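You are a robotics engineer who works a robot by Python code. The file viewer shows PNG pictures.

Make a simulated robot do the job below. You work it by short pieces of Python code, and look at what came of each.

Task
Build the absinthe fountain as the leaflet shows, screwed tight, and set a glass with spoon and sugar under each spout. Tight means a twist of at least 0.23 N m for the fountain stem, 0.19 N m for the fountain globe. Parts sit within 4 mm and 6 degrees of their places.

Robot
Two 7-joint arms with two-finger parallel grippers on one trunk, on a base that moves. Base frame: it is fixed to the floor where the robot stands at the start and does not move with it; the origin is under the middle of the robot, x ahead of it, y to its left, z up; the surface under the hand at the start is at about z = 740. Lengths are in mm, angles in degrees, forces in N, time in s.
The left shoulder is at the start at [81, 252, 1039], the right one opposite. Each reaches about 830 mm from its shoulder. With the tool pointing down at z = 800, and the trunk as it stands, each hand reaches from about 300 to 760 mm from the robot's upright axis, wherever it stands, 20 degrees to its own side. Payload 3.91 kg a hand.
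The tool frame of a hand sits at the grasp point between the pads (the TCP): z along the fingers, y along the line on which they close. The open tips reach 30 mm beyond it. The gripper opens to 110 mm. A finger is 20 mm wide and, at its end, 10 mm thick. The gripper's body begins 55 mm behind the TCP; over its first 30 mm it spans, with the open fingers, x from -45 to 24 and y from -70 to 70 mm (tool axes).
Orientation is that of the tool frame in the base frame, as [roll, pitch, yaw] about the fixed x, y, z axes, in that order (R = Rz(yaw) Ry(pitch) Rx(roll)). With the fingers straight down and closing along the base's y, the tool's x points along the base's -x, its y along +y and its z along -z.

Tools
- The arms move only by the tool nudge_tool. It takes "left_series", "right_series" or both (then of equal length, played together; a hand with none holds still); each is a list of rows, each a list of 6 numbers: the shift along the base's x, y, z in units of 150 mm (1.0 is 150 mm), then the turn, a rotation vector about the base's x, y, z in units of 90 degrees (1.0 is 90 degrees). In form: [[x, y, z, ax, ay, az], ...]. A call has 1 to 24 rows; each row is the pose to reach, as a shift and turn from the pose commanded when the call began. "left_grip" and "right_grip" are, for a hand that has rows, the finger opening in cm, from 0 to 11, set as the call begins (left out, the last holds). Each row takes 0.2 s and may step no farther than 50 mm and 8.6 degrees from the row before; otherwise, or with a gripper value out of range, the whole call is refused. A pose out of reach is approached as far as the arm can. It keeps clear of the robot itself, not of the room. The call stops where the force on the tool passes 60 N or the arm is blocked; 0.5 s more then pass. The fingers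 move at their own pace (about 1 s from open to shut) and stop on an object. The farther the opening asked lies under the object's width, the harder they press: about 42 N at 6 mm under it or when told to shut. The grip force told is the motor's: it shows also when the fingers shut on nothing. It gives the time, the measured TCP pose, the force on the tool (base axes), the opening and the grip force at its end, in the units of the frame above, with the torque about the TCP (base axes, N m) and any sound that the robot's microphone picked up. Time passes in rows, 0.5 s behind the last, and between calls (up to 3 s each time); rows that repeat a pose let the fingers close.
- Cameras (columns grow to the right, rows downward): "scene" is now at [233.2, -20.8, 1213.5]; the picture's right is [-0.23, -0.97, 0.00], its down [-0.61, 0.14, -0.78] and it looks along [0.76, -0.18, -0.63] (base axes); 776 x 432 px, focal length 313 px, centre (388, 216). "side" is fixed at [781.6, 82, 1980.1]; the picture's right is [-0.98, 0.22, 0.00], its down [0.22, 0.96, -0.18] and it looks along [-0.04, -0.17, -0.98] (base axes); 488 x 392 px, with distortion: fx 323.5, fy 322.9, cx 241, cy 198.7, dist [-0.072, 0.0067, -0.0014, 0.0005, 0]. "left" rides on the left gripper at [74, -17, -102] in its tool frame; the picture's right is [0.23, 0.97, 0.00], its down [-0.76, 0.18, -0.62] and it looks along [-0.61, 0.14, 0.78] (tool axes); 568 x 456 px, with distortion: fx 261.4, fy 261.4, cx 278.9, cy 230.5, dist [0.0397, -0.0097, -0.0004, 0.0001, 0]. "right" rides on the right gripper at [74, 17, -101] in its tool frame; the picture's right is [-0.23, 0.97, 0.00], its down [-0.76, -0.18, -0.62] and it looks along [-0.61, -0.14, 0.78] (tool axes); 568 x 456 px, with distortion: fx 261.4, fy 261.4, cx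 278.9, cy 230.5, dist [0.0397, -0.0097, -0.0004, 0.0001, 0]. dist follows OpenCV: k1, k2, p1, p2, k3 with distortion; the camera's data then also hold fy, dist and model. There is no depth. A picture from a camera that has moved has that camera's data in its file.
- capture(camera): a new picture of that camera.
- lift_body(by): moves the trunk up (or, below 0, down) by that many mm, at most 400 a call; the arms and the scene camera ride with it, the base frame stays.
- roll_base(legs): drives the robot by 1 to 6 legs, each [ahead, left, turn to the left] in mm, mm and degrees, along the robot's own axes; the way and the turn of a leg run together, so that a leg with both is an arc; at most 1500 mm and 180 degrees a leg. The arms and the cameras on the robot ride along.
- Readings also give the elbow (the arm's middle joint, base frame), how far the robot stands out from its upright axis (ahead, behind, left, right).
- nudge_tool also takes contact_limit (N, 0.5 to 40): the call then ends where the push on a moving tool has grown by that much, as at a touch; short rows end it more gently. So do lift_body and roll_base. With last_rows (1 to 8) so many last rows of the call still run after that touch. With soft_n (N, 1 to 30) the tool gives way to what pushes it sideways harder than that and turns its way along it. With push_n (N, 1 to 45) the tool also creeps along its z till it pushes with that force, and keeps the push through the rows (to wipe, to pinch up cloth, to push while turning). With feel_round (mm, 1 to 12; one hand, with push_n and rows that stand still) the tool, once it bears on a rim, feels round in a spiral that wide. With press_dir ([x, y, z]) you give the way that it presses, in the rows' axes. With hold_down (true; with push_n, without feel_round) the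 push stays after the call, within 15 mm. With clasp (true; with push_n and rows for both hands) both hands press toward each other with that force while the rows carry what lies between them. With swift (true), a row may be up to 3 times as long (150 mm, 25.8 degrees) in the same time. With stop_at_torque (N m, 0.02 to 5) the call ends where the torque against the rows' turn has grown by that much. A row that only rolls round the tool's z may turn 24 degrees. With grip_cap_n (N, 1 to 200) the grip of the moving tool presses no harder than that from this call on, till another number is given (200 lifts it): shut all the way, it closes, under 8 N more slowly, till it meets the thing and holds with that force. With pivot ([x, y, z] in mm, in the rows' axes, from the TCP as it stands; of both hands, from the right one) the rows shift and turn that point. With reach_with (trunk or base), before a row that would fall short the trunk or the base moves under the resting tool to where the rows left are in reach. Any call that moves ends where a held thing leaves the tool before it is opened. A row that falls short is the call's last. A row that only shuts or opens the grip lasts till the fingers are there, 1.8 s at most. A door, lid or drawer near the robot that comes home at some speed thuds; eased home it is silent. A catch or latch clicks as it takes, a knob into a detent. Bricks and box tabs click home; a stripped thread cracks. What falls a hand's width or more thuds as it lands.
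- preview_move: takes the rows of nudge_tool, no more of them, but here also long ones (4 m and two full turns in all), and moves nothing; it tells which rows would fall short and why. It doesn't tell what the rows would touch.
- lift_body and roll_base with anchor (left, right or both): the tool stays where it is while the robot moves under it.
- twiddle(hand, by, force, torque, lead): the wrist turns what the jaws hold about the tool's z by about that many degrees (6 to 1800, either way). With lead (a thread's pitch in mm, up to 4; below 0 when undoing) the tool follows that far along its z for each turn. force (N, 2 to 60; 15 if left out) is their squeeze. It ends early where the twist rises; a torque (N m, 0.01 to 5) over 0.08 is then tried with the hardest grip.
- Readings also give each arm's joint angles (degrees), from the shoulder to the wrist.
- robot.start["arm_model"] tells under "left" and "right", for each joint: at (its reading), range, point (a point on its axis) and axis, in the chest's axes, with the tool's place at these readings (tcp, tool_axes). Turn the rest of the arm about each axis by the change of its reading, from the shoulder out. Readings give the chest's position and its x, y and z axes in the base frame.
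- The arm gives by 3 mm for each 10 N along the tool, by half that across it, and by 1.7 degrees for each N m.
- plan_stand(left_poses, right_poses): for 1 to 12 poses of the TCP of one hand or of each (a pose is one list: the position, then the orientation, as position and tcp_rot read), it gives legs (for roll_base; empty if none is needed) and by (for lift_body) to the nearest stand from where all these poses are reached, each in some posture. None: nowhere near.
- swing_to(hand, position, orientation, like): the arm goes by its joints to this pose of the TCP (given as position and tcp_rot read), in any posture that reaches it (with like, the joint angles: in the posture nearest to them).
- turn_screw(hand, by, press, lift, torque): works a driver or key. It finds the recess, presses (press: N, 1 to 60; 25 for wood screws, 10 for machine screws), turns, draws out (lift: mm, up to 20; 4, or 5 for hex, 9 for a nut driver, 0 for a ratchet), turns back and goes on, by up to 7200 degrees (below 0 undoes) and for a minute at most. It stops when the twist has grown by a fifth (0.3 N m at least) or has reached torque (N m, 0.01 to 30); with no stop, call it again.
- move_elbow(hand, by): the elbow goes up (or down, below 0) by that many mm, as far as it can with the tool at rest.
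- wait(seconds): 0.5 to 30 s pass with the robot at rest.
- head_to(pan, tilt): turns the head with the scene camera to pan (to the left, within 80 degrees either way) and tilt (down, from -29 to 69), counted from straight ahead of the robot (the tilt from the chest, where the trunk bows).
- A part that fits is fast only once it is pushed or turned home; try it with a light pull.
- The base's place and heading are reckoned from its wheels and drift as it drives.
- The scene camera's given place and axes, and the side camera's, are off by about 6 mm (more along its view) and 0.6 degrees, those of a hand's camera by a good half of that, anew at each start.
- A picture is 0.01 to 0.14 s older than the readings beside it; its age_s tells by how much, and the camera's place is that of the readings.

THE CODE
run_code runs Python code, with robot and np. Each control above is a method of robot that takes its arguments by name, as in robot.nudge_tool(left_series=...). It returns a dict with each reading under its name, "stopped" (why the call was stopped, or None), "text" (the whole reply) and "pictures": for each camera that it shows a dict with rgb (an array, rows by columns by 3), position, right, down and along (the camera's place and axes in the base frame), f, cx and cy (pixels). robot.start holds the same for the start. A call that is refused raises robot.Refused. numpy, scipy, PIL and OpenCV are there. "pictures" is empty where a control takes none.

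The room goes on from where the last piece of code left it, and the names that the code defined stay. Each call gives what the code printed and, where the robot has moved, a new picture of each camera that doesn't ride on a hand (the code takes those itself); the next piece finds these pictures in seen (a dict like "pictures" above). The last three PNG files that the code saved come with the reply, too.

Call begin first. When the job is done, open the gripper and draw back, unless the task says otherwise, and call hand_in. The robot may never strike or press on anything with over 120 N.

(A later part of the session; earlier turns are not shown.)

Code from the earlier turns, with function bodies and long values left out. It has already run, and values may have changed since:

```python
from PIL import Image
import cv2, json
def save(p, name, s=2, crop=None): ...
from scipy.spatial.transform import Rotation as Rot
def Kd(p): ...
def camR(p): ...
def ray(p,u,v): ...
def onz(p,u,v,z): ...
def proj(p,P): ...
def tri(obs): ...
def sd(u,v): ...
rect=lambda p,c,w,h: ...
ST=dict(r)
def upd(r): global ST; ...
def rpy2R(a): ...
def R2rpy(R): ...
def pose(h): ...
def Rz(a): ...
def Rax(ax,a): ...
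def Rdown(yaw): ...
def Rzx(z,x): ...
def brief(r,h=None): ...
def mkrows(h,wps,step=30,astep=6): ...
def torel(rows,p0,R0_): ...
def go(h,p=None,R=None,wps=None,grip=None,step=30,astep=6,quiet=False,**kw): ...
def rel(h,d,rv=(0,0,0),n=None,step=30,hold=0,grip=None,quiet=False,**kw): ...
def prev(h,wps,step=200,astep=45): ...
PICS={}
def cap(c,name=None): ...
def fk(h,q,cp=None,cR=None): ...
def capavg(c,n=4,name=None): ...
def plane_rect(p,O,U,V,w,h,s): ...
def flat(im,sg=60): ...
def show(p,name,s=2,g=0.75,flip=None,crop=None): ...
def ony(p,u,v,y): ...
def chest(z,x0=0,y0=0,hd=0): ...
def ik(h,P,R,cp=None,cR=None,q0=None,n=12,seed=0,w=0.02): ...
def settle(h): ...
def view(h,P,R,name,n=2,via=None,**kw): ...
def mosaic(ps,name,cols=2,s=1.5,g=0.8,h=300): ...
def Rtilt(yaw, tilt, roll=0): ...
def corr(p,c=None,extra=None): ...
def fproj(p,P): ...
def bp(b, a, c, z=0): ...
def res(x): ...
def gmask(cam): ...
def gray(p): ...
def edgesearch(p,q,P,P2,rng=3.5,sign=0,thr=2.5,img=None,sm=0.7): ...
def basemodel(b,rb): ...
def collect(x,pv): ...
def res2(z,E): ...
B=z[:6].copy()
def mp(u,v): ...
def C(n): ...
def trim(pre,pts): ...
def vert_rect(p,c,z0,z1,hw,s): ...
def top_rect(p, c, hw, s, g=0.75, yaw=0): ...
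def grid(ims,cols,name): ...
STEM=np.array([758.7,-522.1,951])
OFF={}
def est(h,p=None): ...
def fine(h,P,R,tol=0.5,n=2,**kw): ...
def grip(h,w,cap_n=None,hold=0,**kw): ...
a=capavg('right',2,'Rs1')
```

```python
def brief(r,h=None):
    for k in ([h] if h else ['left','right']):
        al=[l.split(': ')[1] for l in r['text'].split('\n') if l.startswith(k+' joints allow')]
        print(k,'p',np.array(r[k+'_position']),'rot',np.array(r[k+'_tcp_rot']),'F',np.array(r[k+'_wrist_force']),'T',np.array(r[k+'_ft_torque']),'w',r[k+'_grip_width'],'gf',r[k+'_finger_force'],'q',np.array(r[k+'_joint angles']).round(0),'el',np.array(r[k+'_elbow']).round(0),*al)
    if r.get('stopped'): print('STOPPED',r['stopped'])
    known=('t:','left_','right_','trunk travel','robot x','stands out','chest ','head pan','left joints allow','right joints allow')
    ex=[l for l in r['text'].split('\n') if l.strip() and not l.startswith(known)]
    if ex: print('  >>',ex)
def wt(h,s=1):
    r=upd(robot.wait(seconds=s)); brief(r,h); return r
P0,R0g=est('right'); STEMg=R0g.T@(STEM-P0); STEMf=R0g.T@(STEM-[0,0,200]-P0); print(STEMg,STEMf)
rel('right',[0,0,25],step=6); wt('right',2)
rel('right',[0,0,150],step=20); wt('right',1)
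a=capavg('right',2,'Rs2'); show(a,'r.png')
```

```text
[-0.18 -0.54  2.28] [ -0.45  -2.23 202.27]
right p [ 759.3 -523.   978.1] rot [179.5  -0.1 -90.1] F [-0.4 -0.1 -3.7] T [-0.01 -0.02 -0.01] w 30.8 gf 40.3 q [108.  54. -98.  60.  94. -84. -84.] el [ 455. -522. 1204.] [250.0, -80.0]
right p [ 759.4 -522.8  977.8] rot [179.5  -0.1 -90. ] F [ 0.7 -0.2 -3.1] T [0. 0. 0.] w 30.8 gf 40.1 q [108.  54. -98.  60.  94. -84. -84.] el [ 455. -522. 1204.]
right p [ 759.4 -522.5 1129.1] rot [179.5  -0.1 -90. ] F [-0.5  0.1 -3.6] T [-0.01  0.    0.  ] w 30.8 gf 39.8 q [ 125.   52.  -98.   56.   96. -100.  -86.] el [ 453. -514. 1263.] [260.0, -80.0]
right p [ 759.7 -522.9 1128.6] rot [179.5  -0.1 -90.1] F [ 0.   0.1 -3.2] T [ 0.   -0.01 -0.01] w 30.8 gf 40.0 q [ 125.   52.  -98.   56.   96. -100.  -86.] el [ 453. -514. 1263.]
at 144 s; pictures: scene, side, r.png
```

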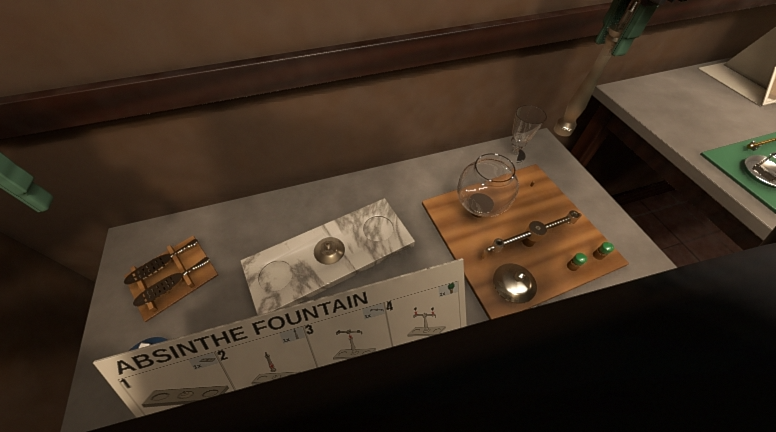

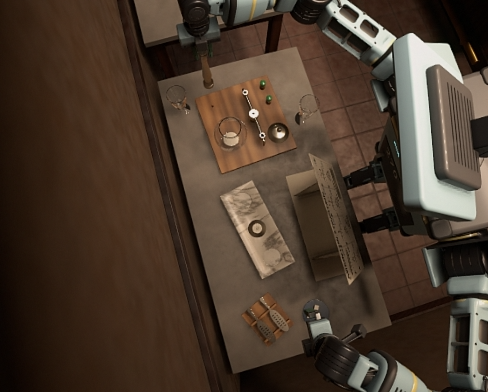

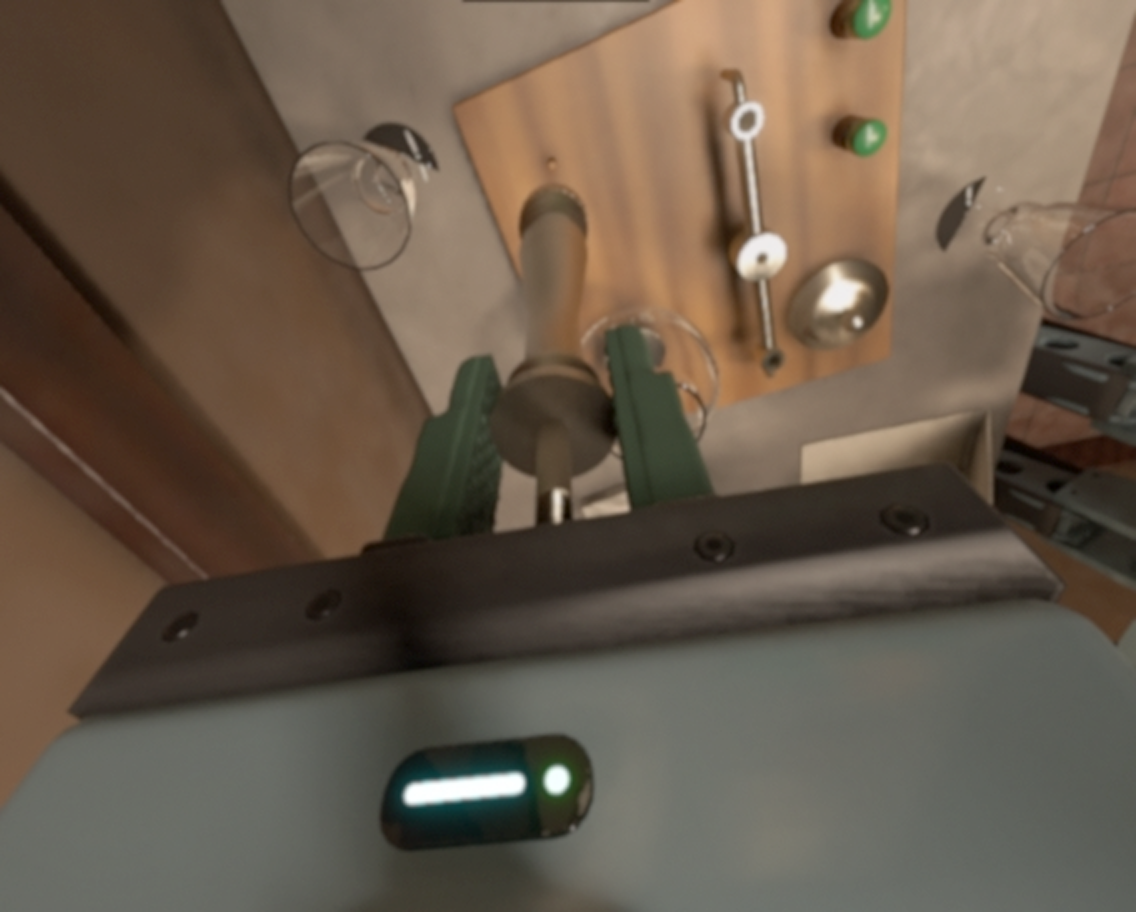

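```python
STUD=np.array([698.7,2.7,775.5])
go('right',wps=[([720,-250,1125],Rdown(130)),([STUD[0],STUD[1],1100],Rdown(190))],step=30,astep=7)
go('right',[STUD[0],STUD[1],1005],Rdown(190),step=20)
fine('right',[STUD[0],STUD[1],1005],Rdown(190))
prev('left',[([660,250,1100],Rdown(-70)),([680,160,900],Rtilt(-90,35))],step=100,astep=30)
a=capavg('right',2,'Rs3'); show(a,'r.png',4,crop=(180,40,380,240))
```

```text
right p [ 698.4    3.6 1100.9] rot [-179.8    0.2   10. ] F [-0.4 -0.1 -3.8] T [-0.02  0.01  0.  ] w 30.8 gf 40.3 q [ 118.    6.  -90.   75.  100.  -94. -121.] el [ 561. -275. 1266.] [300.0, -50.0]
right p [ 698.4    4.1 1003. ] rot [-180.    -0.3    9.9] F [ 0.2  0.5 -4.2] T [ 0.   -0.01  0.01] w 30.8 gf 40.1 q [ 111.    6.  -95.   78.   93.  -86. -119.] el [ 570. -278. 1216.] [290.0, -50.0]
fine right [ 698.45    3.07 1003.92] err [-0.25  0.37 -1.08] [-0.05  0.11 -0.14]
every row is in reach
at 151 s; pictures: scene, side, r.png
```

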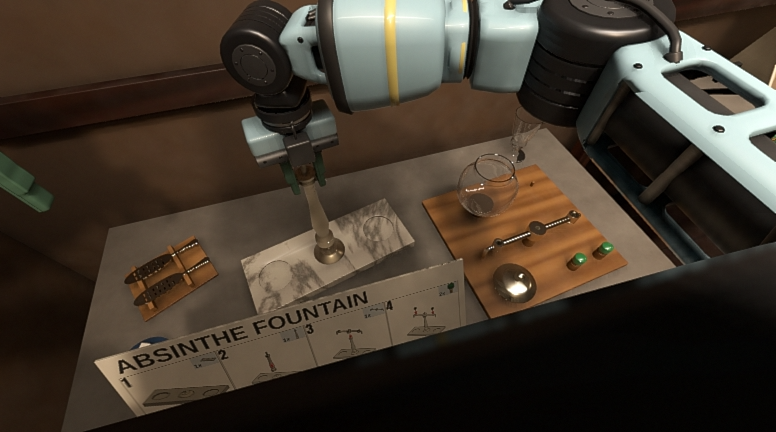

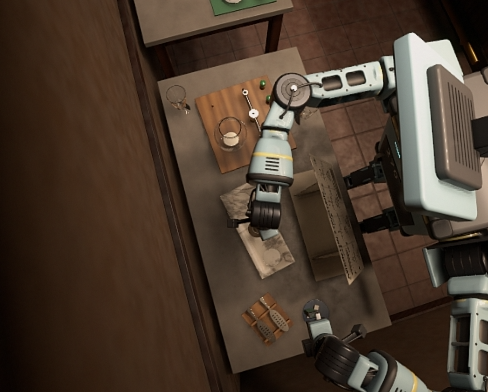

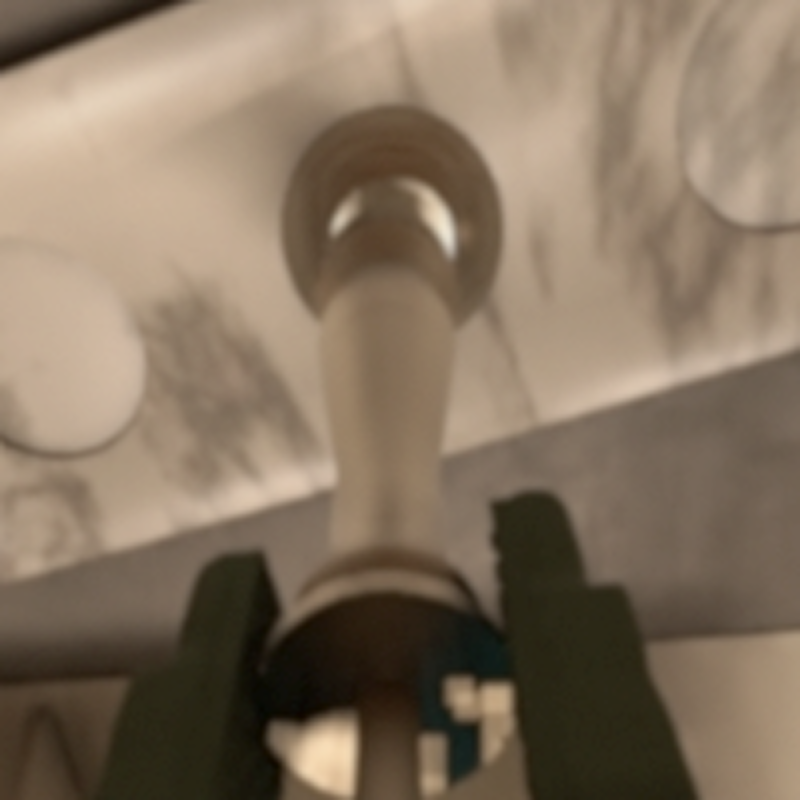

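```python
a=view('left',[700,120,855],Rtilt(-100,35),'Ls0',via=[([660,290,1080],Rdown(-70)),([690,200,930],Rtilt(-100,30))])
b=capavg('right',2,'Rs3'); c=capavg('scene',3,'Ss3')
show(a,'l.png')
grid([vert_rect(C(n),STUD,745,885,40,6) for n in ['Ls0','Rs3','Ss3']],3,'m.png')
print(est('right'))
```

```text
left p [700.4 118.4 856.6] rot [-179.9   35.2   79.9] F [ 1.  -0.1  0.9] T [-0.02 -0.01 -0.01] w 110.0 gf 0.1 q [  95.   38. -103.   82.  118.  -51.  -72.] el [ 505.  413. 1132.] [100.0, -270.0]
(array([ 698.34,    3.16, 1003.93]), array([[ 0.99,  0.17, -0.  ],
       [ 0.17, -0.99, -0.  ],
       [-0.  ,  0.  , -1.  ]]))
at 156 s; pictures: scene, side, l.png, m.png
```

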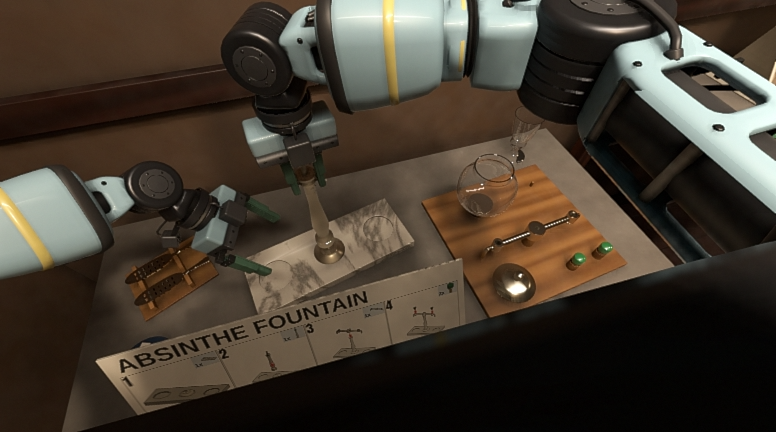

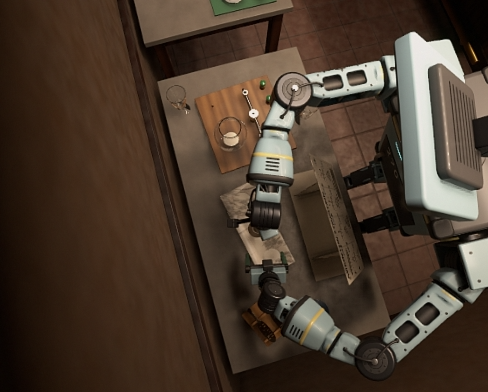

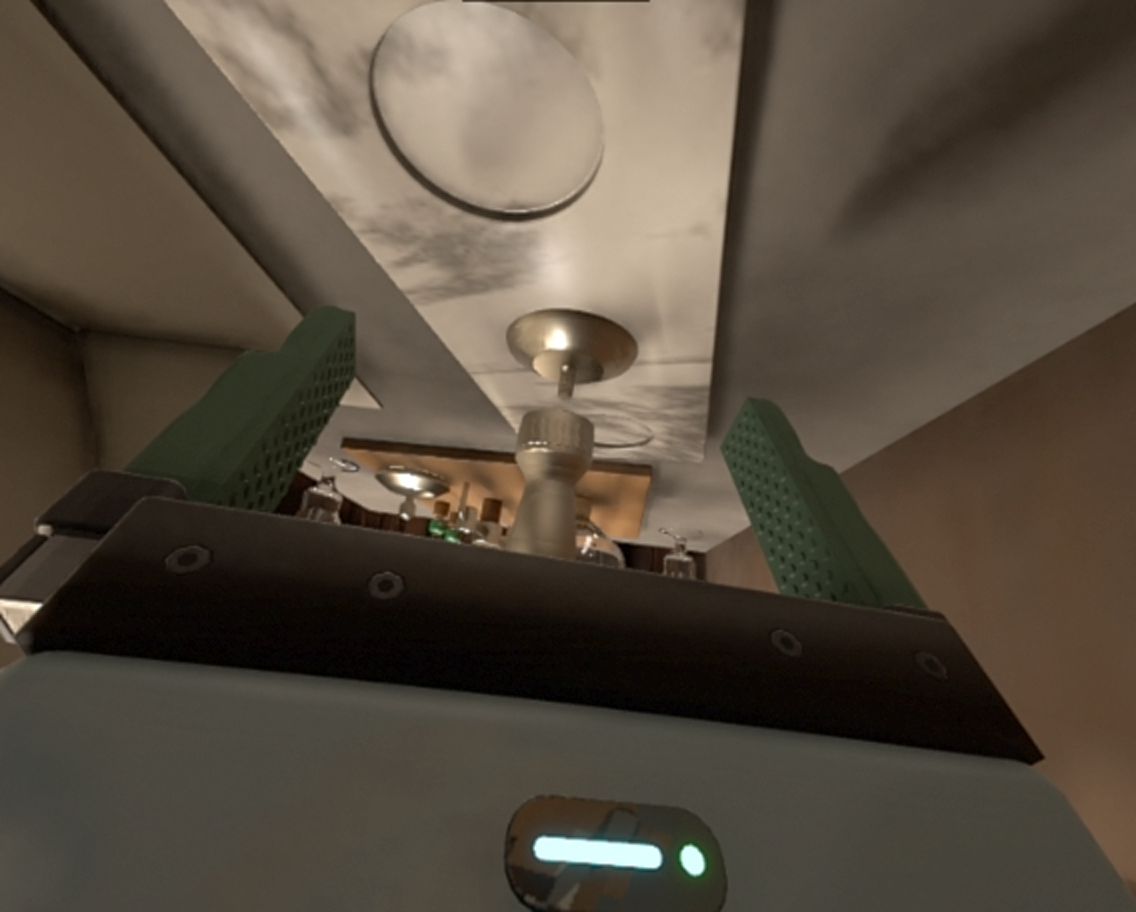

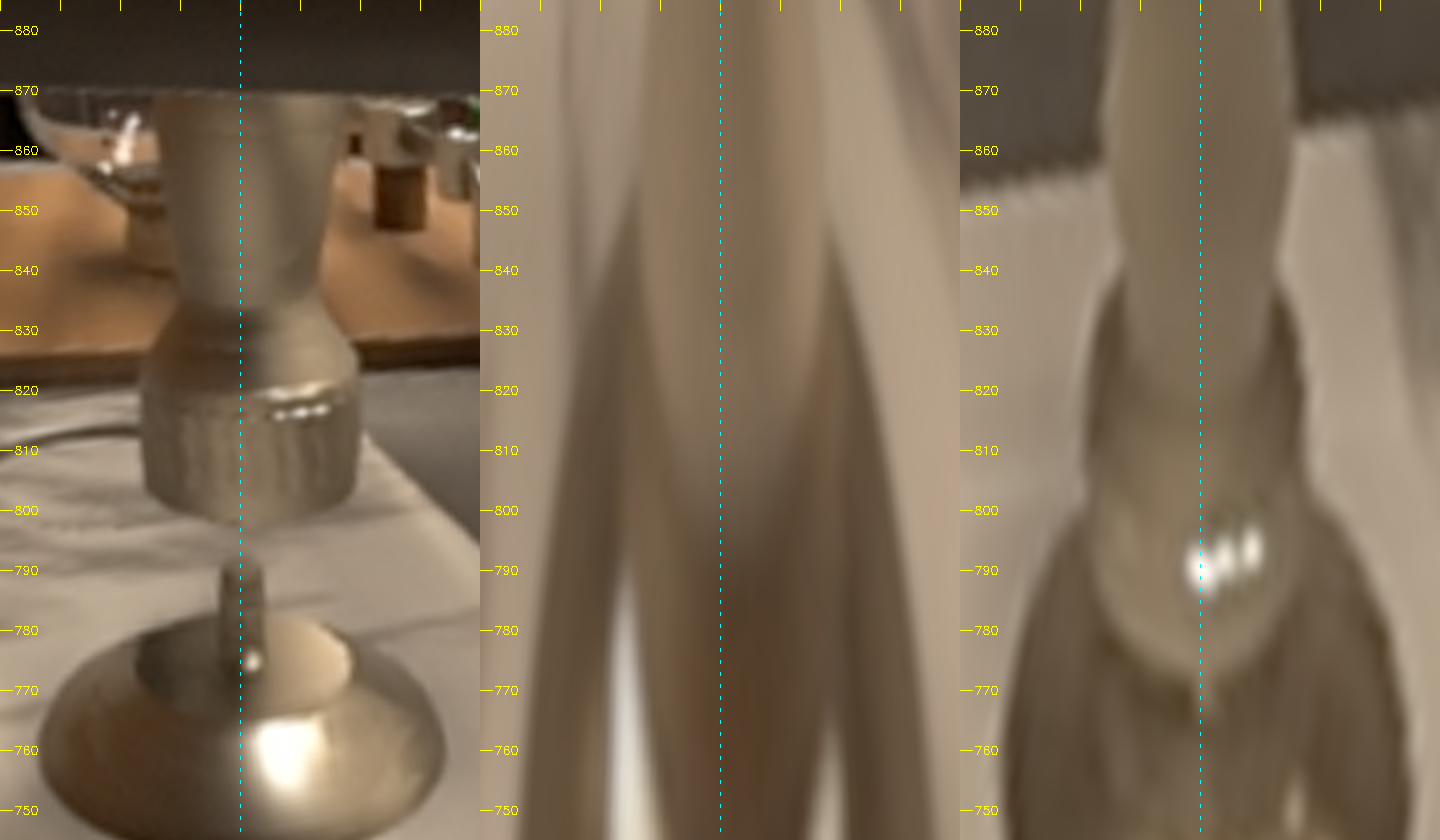

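```python
rel('right',[1.2,-1.2,-7],n=3,hold=1)
a=capavg('left',2,'Ls1');b=capavg('right',2,'Rs4'); c=capavg('scene',3,'Ss4')
grid([vert_rect(C('Ls1'),STUD,745,845,40,7),top_rect(C('Rs4'),STUD+[0,0,25],(40,50),7,yaw=203),vert_rect(C('Ss4'),STUD,745,845,40,7)],3,'m.png')
print(est('right'))
```

```text
right p [698.4   0.1 997.3] rot [180.    0.1   9.9] F [ 0.4 -0.3 -3.5] T [ 0.02 -0.02  0.01] w 30.8 gf 40.2 q [ 111.    6.  -97.   77.   94.  -84. -120.] el [ 568. -276. 1215.] [290.0, -50.0]
(array([699.42,   1.06, 997.29]), array([[ 0.99,  0.17, -0.  ],
       [ 0.17, -0.99, -0.  ],
       [-0.  , -0.  , -1.  ]]))
at 157 s; pictures: scene, side, m.png
```

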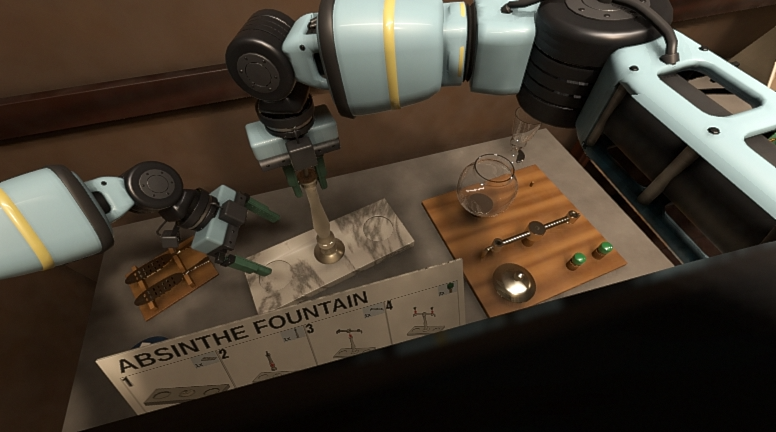

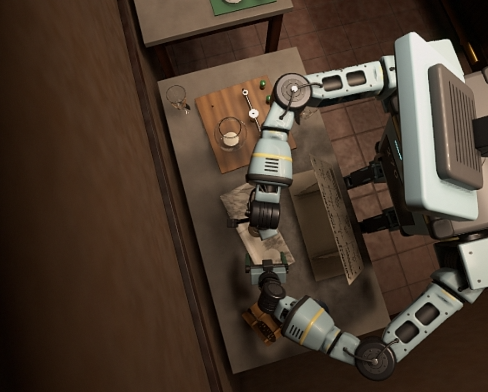

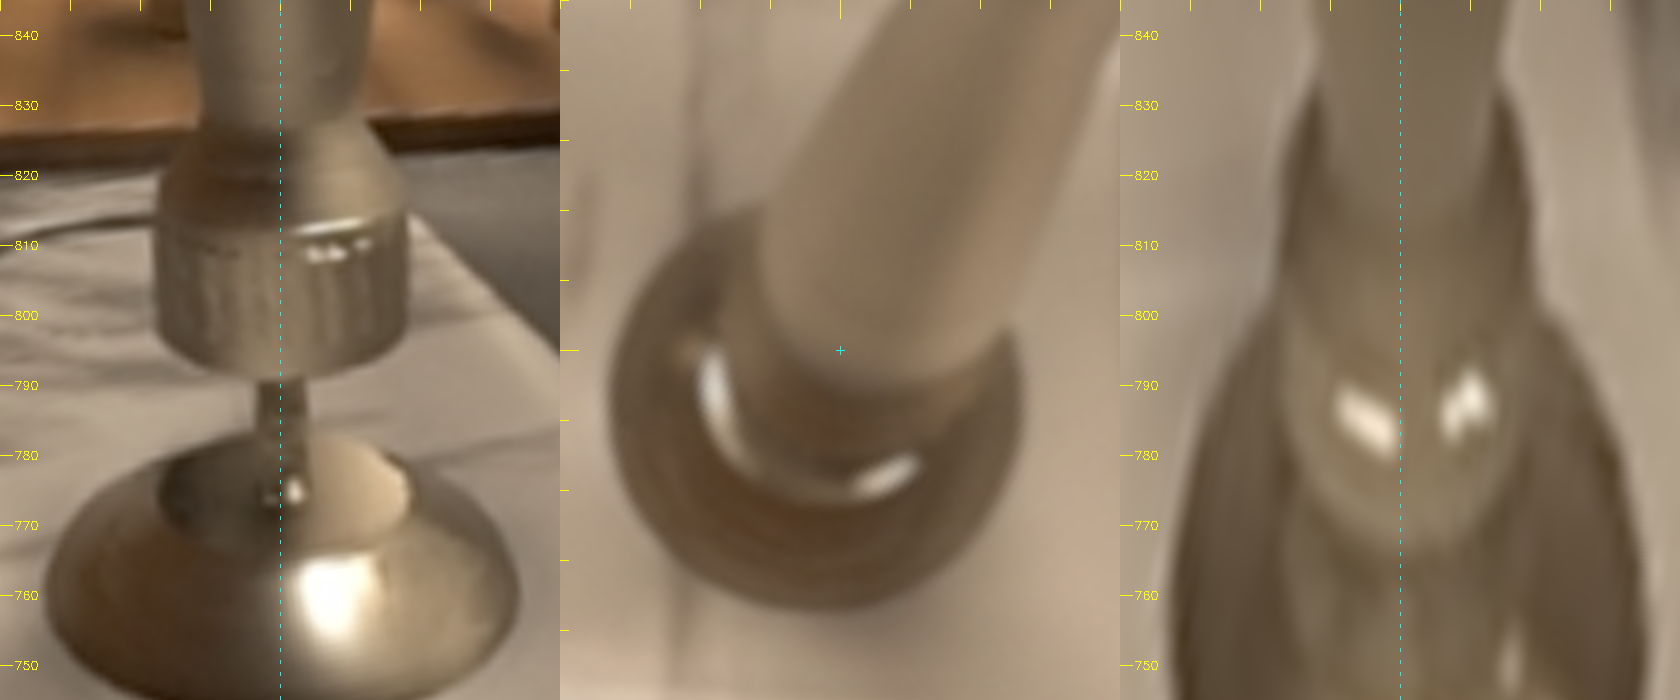

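```python
r=rel('right',[0,0,-22],n=22,contact_limit=4)
wt('right',1)
a=capavg('left',2,'Ls2');c=capavg('scene',3,'Ss5')
grid([vert_rect(C('Ls2'),STUD,745,845,40,7),vert_rect(C('Ss5'),STUD,745,845,40,7)],2,'m.png')
```

```text
right p [697.8   2.7 977.1] rot [180.    0.2   9.9] F [ 0.2  0.8 -4. ] T [-0.03  0.07  0.02] w 30.8 gf 40.2 q [ 109.    6.  -97.   76.   92.  -83. -120.] el [ 568. -276. 1204.] [290.0, -50.0]
STOPPED stopped in row 20 (right hand): the force on the tool changed by as much as was asked; the commanded pose now lies on the row's line, as far along as the tool got
  >> ["stopped in row 20 (right hand): the force on the tool changed by as much as was asked; the commanded pose now lies on the row's line, as far along as the tool got"]
right p [697.9   2.6 977.1] rot [-179.9    0.2    9.9] F [-1.8  3.2 -2.8] T [-0.03 -0.05 -0.01] w 30.8 gf 40.0 q [ 109.    6.  -97.   76.   92.  -83. -120.] el [ 568. -276. 1204.]
at 163 s; pictures: scene, side, m.png
```

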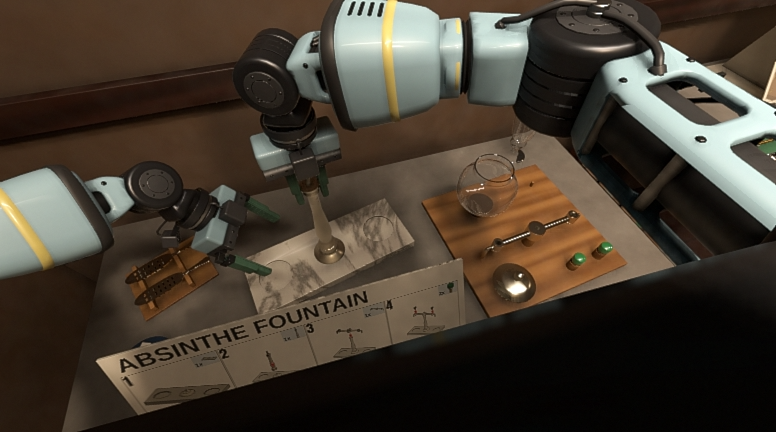

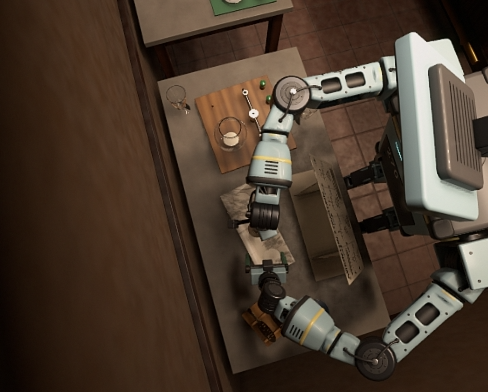

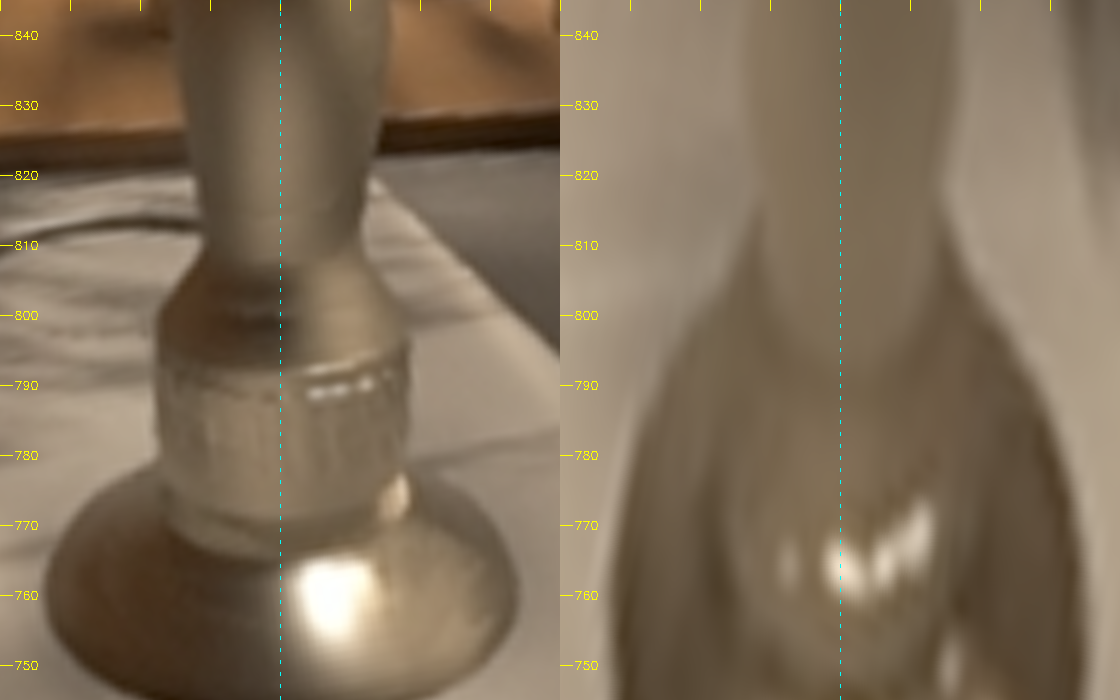

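```python
def spin(h,deg,per=10,dz=0,dxy=(0,0),hold=0,**kw):
    n=int(np.ceil(abs(deg)/per)); zt=pose(h)[1][:,2] if kw.pop('toolaxis',False) else np.array([0,0,-1.])
    return rel(h,[dxy[0],dxy[1],dz],zt*deg,n=n,hold=hold,**kw)
r=spin('right',60,per=8,dxy=(-.3,.5),push_n=4,stop_at_torque=0.2)
wt('right',1)
```

```text
right p [697.9   2.8 976.9] rot [180.   -0.1 -50.2] F [-0.4 -0.1  1.2] T [ 0.   -0.03  0.09] w 30.8 gf 39.7 q [108.   6. -95.  77.  90. -85. -59.] el [ 568. -273. 1196.] [230.0, -110.0]
right p [697.9   2.8 976.9] rot [180.   -0.1 -50.1] F [-0.3  0.   0.8] T [-0.03  0.   -0.05] w 30.8 gf 40.7 q [108.   6. -95.  77.  90. -85. -59.] el [ 568. -273. 1196.]
at 166 s; pictures: scene, side
```

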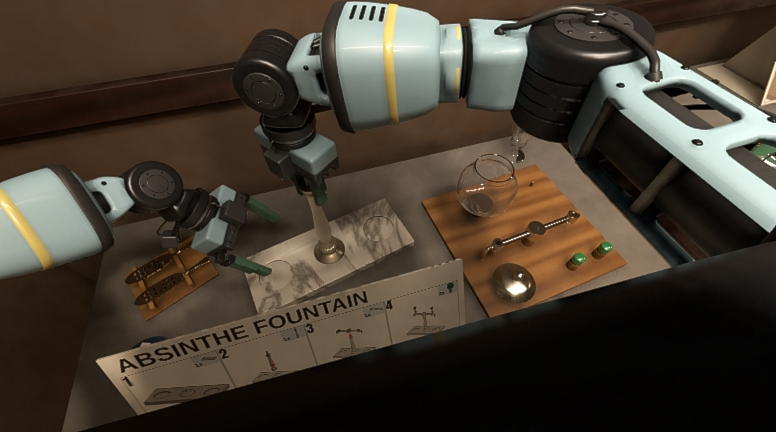

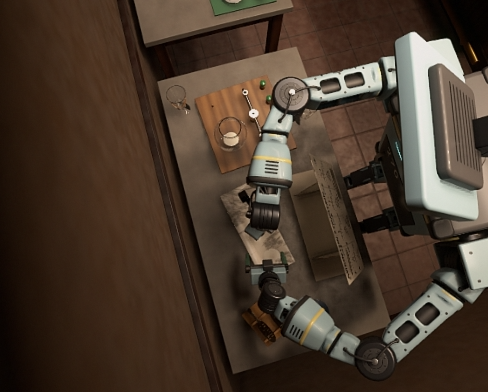

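```python
gaps=[vert_rect(capavg('left',2) and corr(capavg('left',2)),STUD,755,805,25,8)]
for i in range(2):
    r=spin('right',100,per=8,push_n=4,stop_at_torque=0.2)
    wt('right',1); gaps.append(vert_rect(corr(capavg('left',2)),STUD,755,805,25,8))
    if r['stopped']: break
grid(gaps,3,'m.png')
```

```text
right p [698.6   2.8 977.6] rot [ 179.9    0.  -150.2] F [0.4 2.2 2. ] T [0.02 0.02 0.03] w 30.8 gf 40.0 q [104.   6. -91.  76.  86. -88.  40.] el [ 567. -279. 1181.] [130.0, -210.0]
right p [698.6   2.8 977.6] rot [ 179.9    0.  -150.2] F [0.5 2.7 2.7] T [-0.03  0.01  0.  ] w 30.8 gf 39.9 q [104.   6. -91.  77.  86. -88.  40.] el [ 567. -279. 1181.]
right p [698.6   2.6 977.3] rot [179.9   0.  110. ] F [ 1.   0.9 -1.4] T [-0.02 -0.01  0.05] w 30.8 gf 40.7 q [100.   6. -85.  77.  81. -92. 140.] el [ 565. -277. 1160.] [30.0, -310.0]
right p [698.6   2.6 977.3] rot [179.9   0.  110. ] F [-0.2  0.   1.1] T [-0.01  0.02 -0.05] w 30.8 gf 39.7 q [100.   6. -85.  77.  81. -92. 140.] el [ 565. -277. 1160.]
at 174 s; pictures: scene, side, m.png
```

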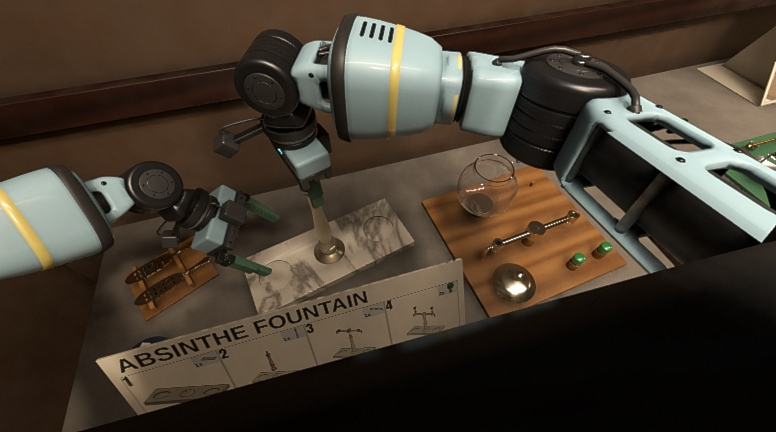

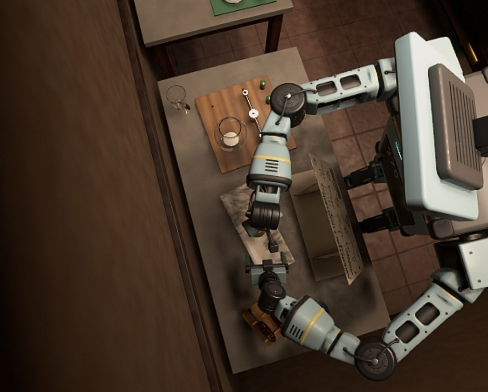

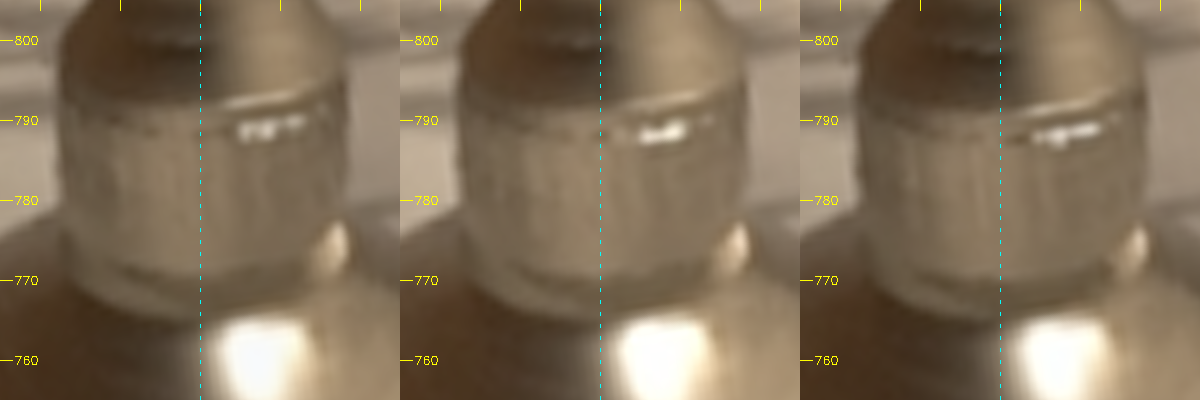

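```python
def regrip(h,open_w,back,P=None,elb=None,force=200):
    grip(h,open_w,hold=2,quiet=True)
    for i in range(2):
        r=spin(h,-back/2,per=20,quiet=True)
        if r['stopped']: raise Exception('stop')
    if elb is not None and ST[h+'_elbow'][2]<elb-15: upd(robot.move_elbow(hand=h,by=float(elb-ST[h+'_elbow'][2])))
    if P is not None:
        yaw=np.degrees(np.arctan2(*(-pose(h)[1][[1,0],0]))); fine(h,P,Rdown(yaw))
    grip(h,0,cap_n=12,hold=4,quiet=True); return grip(h,0,cap_n=force,hold=2)
regrip('right',44,260,P=[698.7,2.7,976.5],elb=1215)
for i in range(2):
    r=spin('right',130,per=8,push_n=4,stop_at_torque=0.15)
    if r['stopped']: break
wt('right',1); gaps.append(vert_rect(corr(capavg('left',2)),STUD,755,805,25,8))
grid(gaps,4,'m.png')
```

```text
fine right [698.36   2.45 976.61] err [-0.34 -0.25  0.11] [-0.03  0.09  0.  ]
right p [698.5   2.1 977.1] rot [-180.     0.1   10.1] F [-0.5  0.   0. ] T [0.03 0.   0.  ] w 30.9 gf 41.5 q [ 111.    6. -100.   77.   94.  -81. -120.] el [ 570. -274. 1212.] [290.0, -50.0]
right p [697.5   1.9 975.5] rot [-180.     0.1 -119.7] F [0.5 0.2 2.6] T [-0.01  0.01  0.04] w 30.9 gf 40.9 q [108.   6. -96.  77.  91. -84.  10.] el [ 568. -279. 1195.] [160.0, -180.0]
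right p [697.6   1.7 975.1] rot [-179.9    0.1  110.1] F [ 0.2 -1.1  4. ] T [-0.02  0.03  0.06] w 30.9 gf 40.7 q [104.   6. -91.  76.  86. -88. 140.] el [ 565. -274. 1179.] [30.0, -310.0]
right p [697.6   1.7 975.1] rot [-179.9    0.1  110.1] F [ 0.6 -1.4  4.1] T [0.   0.03 0.05] w 30.9 gf 41.2 q [104.   6. -91.  76.  86. -88. 140.] el [ 565. -274. 1179.]
at 190 s; pictures: scene, side, m.png
```

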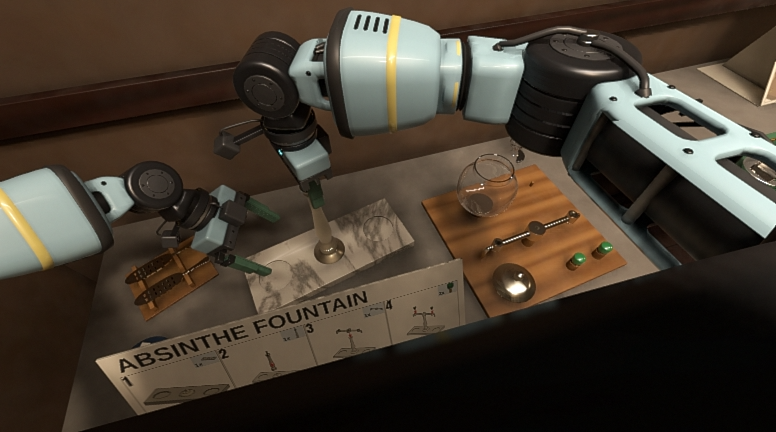

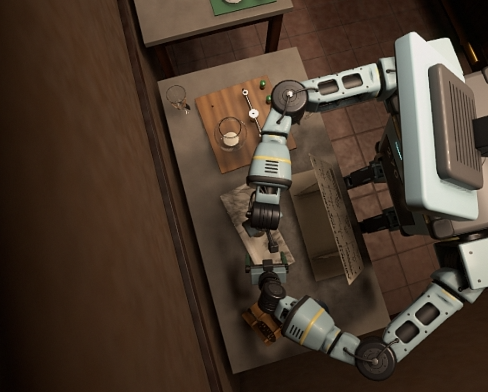

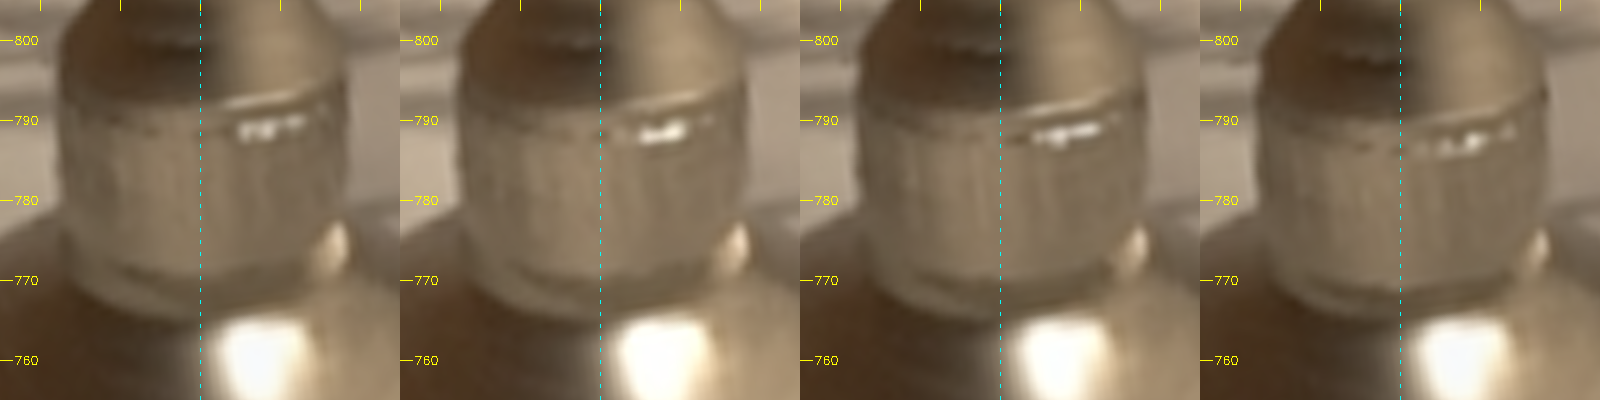

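```python
done=False
for k in range(2):
    regrip('right',44,260,P=[698.5,2.5,975.5-k],elb=1215)
    for i in range(3):
        r=spin('right',260/3,per=4,push_n=4,stop_at_torque=0.15)
        if r['stopped']: done=True;break
    wt('right',1); gaps.append(vert_rect(corr(capavg('left',2)),STUD,755,805,25,8))
    if done: break
grid(gaps[-4:],4,'m.png')
```

```text
fine right [698.47   2.16 975.81] err [-0.03 -0.34  0.31] [-0.14  0.02 -0.08]
right p [699.2   1.6 976.5] rot [179.9   0.1   9.9] F [ 0.3 -0.1  0.2] T [0.   0.   0.02] w 30.7 gf 40.5 q [ 112.    5. -102.   76.   96.  -79. -120.] el [ 569. -272. 1222.] [300.0, -50.0]
right p [699.2   1.6 976.2] rot [179.9   0.2 -76.5] F [ 0.1 -0.2  3.6] T [-0.01  0.05  0.02] w 30.7 gf 40.6 q [ 111.    6. -101.   76.   95.  -80.  -33.] el [ 567. -273. 1215.] [210.0, -130.0]
right p [698.    3.3 976.1] rot [ 179.9    0.2 -163.2] F [-0.3  0.1  3.6] T [0.   0.01 0.08] w 30.7 gf 40.1 q [110.   6. -99.  77.  93. -82.  54.] el [ 572. -275. 1210.] [120.0, -220.0]
right p [698.1   3.3 975.8] rot [179.9   0.2 110.3] F [-1.8 -0.3  5. ] T [-0.02  0.04  0.04] w 30.7 gf 40.6 q [108.   6. -97.  76.  91. -84. 140.] el [ 568. -275. 1200.] [30.0, -310.0]
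right p [698.1   3.3 975.8] rot [179.9   0.2 110.2] F [-0.9 -0.4  4.8] T [-0.01  0.03  0.04] w 30.7 gf 40.0 q [108.   6. -97.  76.  91. -84. 140.] el [ 568. -275. 1200.]
fine right [698.85   2.63 976.41] err [0.35 0.13 1.91] [ 0.15 -0.01  0.09]
right p [699.1   2.8 976.4] rot [-179.8    0.     9.9] F [-0.1  0.6  0.2] T [-0.01 -0.02  0.01] w 30.8 gf 39.9 q [ 112.    6. -101.   77.   96.  -80. -120.] el [ 569. -273. 1218.] [310.0, -50.0]
right p [698.9   2.5 976.1] rot [-180.    -0.3  -76.9] F [-1.3 -2.8  3.8] T [-0.02  0.02  0.08] w 30.8 gf 39.6 q [ 110.    6. -100.   76.   94.  -81.  -33.] el [ 569. -276. 1212.] [200.0, -130.0]
right p [697.    2.3 976.3] rot [-179.9   -0.3 -163.5] F [-3.9 -3.5  5.6] T [0.02 0.03 0.04] w 30.8 gf 39.6 q [109.   6. -97.  76.  92. -83.  54.] el [ 569. -271. 1203.] [120.0, -220.0]
right p [697.2   2.7 976. ] rot [-179.9    0.1  110.1] F [-2.8  0.9  4. ] T [-0.03  0.03  0.06] w 30.8 gf 39.7 q [106.   6. -94.  76.  89. -86. 140.] el [ 567. -276. 1193.] [30.0, -310.0]
right p [697.2   2.7 976. ] rot [-180.     0.1  110.2] F [-2.2 -0.9  3.8] T [-0.05  0.    0.03] w 30.8 gf 39.7 q [106.   6. -94.  76.  89. -86. 140.] el [ 571. -275. 1190.]
at 241 s; pictures: scene, side, m.png
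```

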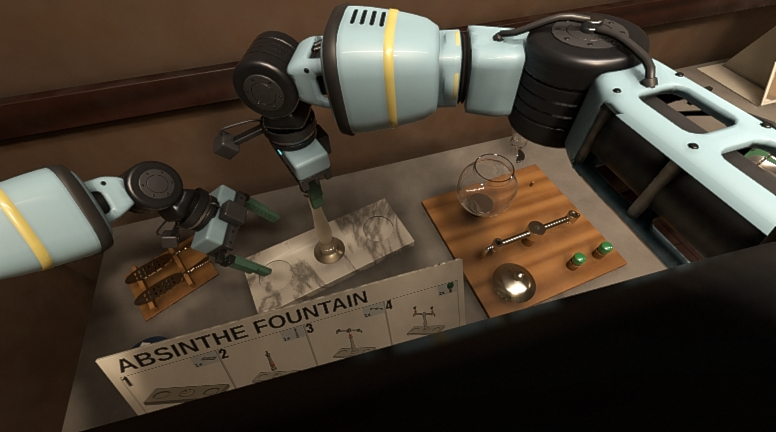

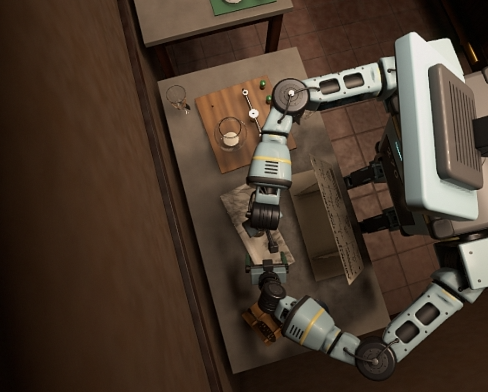

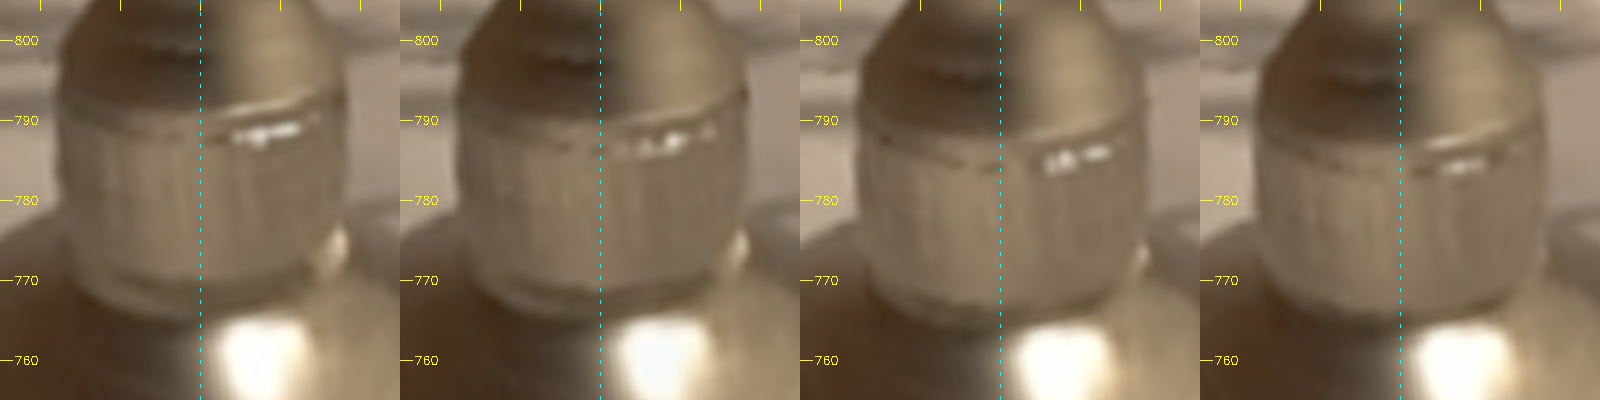

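```python
regrip('right',44,260,P=[698.7,2.7,974],elb=1215)
for i in range(4):
    r=spin('right',65,per=3,push_n=4,stop_at_torque=0.13)
    if r['stopped']: break
wt('right',2); gaps.append(vert_rect(corr(capavg('left',2)),STUD,755,805,25,8))
grid(gaps[-4:],4,'m.png')
```

```text
fine right [698.58   2.37 973.9 ] err [-0.12 -0.33 -0.1 ] [-0.03 -0.38  0.11]
right p [698.6   1.8 973.4] rot [179.8  -0.3   9.8] F [-0.6 -0.1  0.4] T [-0.01  0.    0.03] w 30.8 gf 40.7 q [ 110.    6. -100.   77.   94.  -81. -119.] el [ 568. -273. 1212.] [290.0, -50.0]
right p [698.5   1.7 973. ] rot [179.9  -0.5 -54.7] F [ 1.3 -0.4  3.9] T [-0.03  0.01  0.04] w 30.8 gf 40.5 q [109.   6. -98.  76.  92. -82. -55.] el [ 569. -274. 1207.] [230.0, -110.0]
right p [698.1   1.8 972.8] rot [ 179.8   -0.5 -119.9] F [-2.7 -1.4  3.9] T [-0.02 -0.01  0.02] w 30.8 gf 40.9 q [108.   6. -96.  76.  91. -84.  10.] el [ 568. -275. 1196.] [160.0, -180.0]
right p [697.4   2.5 973.4] rot [179.9  -0.4 175.3] F [-2.7 -1.5  3.4] T [-0.01  0.01  0.04] w 30.8 gf 40.7 q [106.   6. -94.  76.  89. -86.  75.] el [ 566. -277. 1186.] [100.0, -240.0]
right p [697.7   2.9 973.2] rot [179.9  -0.4 110.2] F [-1.   0.5  3.7] T [-0.05  0.    0.03] w 30.8 gf 41.1 q [103.   6. -90.  77.  85. -88. 140.] el [ 566. -278. 1175.] [30.0, -310.0]
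right p [697.7   2.9 973.2] rot [179.9  -0.5 110.1] F [-0.6  0.5  4.3] T [-0.06 -0.02  0.02] w 30.8 gf 40.5 q [103.   6. -90.  77.  85. -88. 140.] el [ 566. -278. 1175.]
at 272 s; pictures: scene, side, m.png
```

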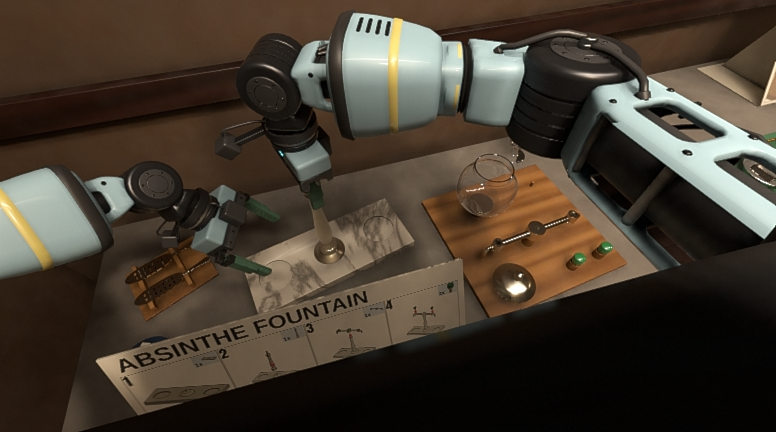

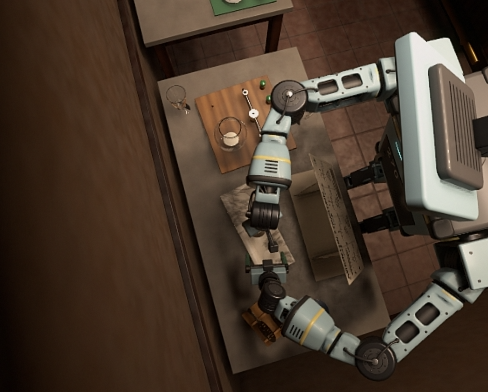

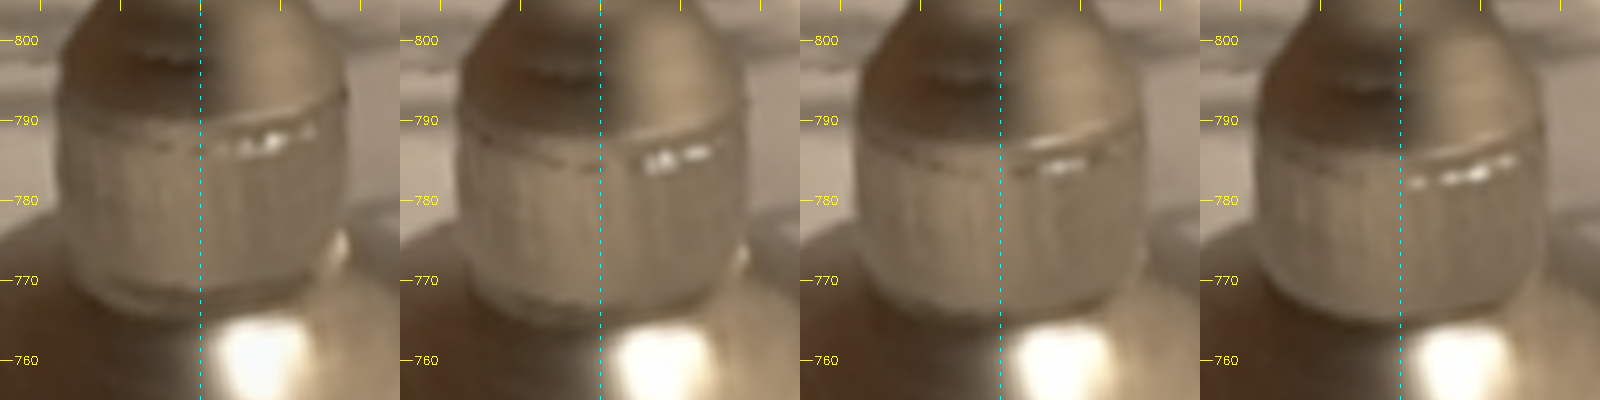

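```python
regrip('right',44,260,P=[698.7,2.7,973],elb=1215)
for i in range(4):
    r=spin('right',65,per=3,push_n=4,stop_at_torque=0.13)
    if r['stopped']: break
wt('right',2); gaps.append(vert_rect(corr(capavg('left',2)),STUD,755,805,25,8))
grid(gaps[-4:],4,'m.png')
```

```text
fine right [699.19   2.78 972.05] err [ 0.49  0.08 -0.95] [0.4  0.11 0.11]
right p [699.6   2.7 971.7] rot [180.    0.2   9.8] F [ 0.6 -0.2  0.1] T [ 0.01 -0.04 -0.01] w 30.8 gf 40.3 q [ 112.    5. -103.   76.   96.  -79. -120.] el [ 570. -270. 1218.] [310.0, -50.0]
right p [699.3   2.1 971.4] rot [-179.9    0.2  -55.1] F [-0.1 -1.5  4.6] T [-0.01  0.06  0.06] w 30.8 gf 40.6 q [ 111.    6. -101.   76.   95.  -80.  -55.] el [ 569. -274. 1212.] [230.0, -110.0]
right p [697.9   1.3 971.9] rot [ 180.     0.1 -111.7] F [-1.5 -0.2  0.2] T [-0.04 -0.02 -0.12] w 30.8 gf 41.4 q [ 110.    6. -100.   77.   94.  -80.    2.] el [ 567. -273. 1211.] [170.0, -170.0]
STOPPED stopped in row 20 (right hand): the torque grew by the amount asked; the commanded pose is now the measured one
  >> ['stopped in row 20 (right hand): the torque grew by the amount asked; the commanded pose is now the measured one']
right p [697.9   1.3 971.9] rot [ 180.     0.  -111.7] F [-0.8 -0.2  1.2] T [ 0.01 -0.06 -0.17] w 30.8 gf 40.9 q [ 110.    6. -100.   77.   94.  -80.    2.] el [ 567. -273. 1211.]
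at 293 s; pictures: scene, side, m.png
```

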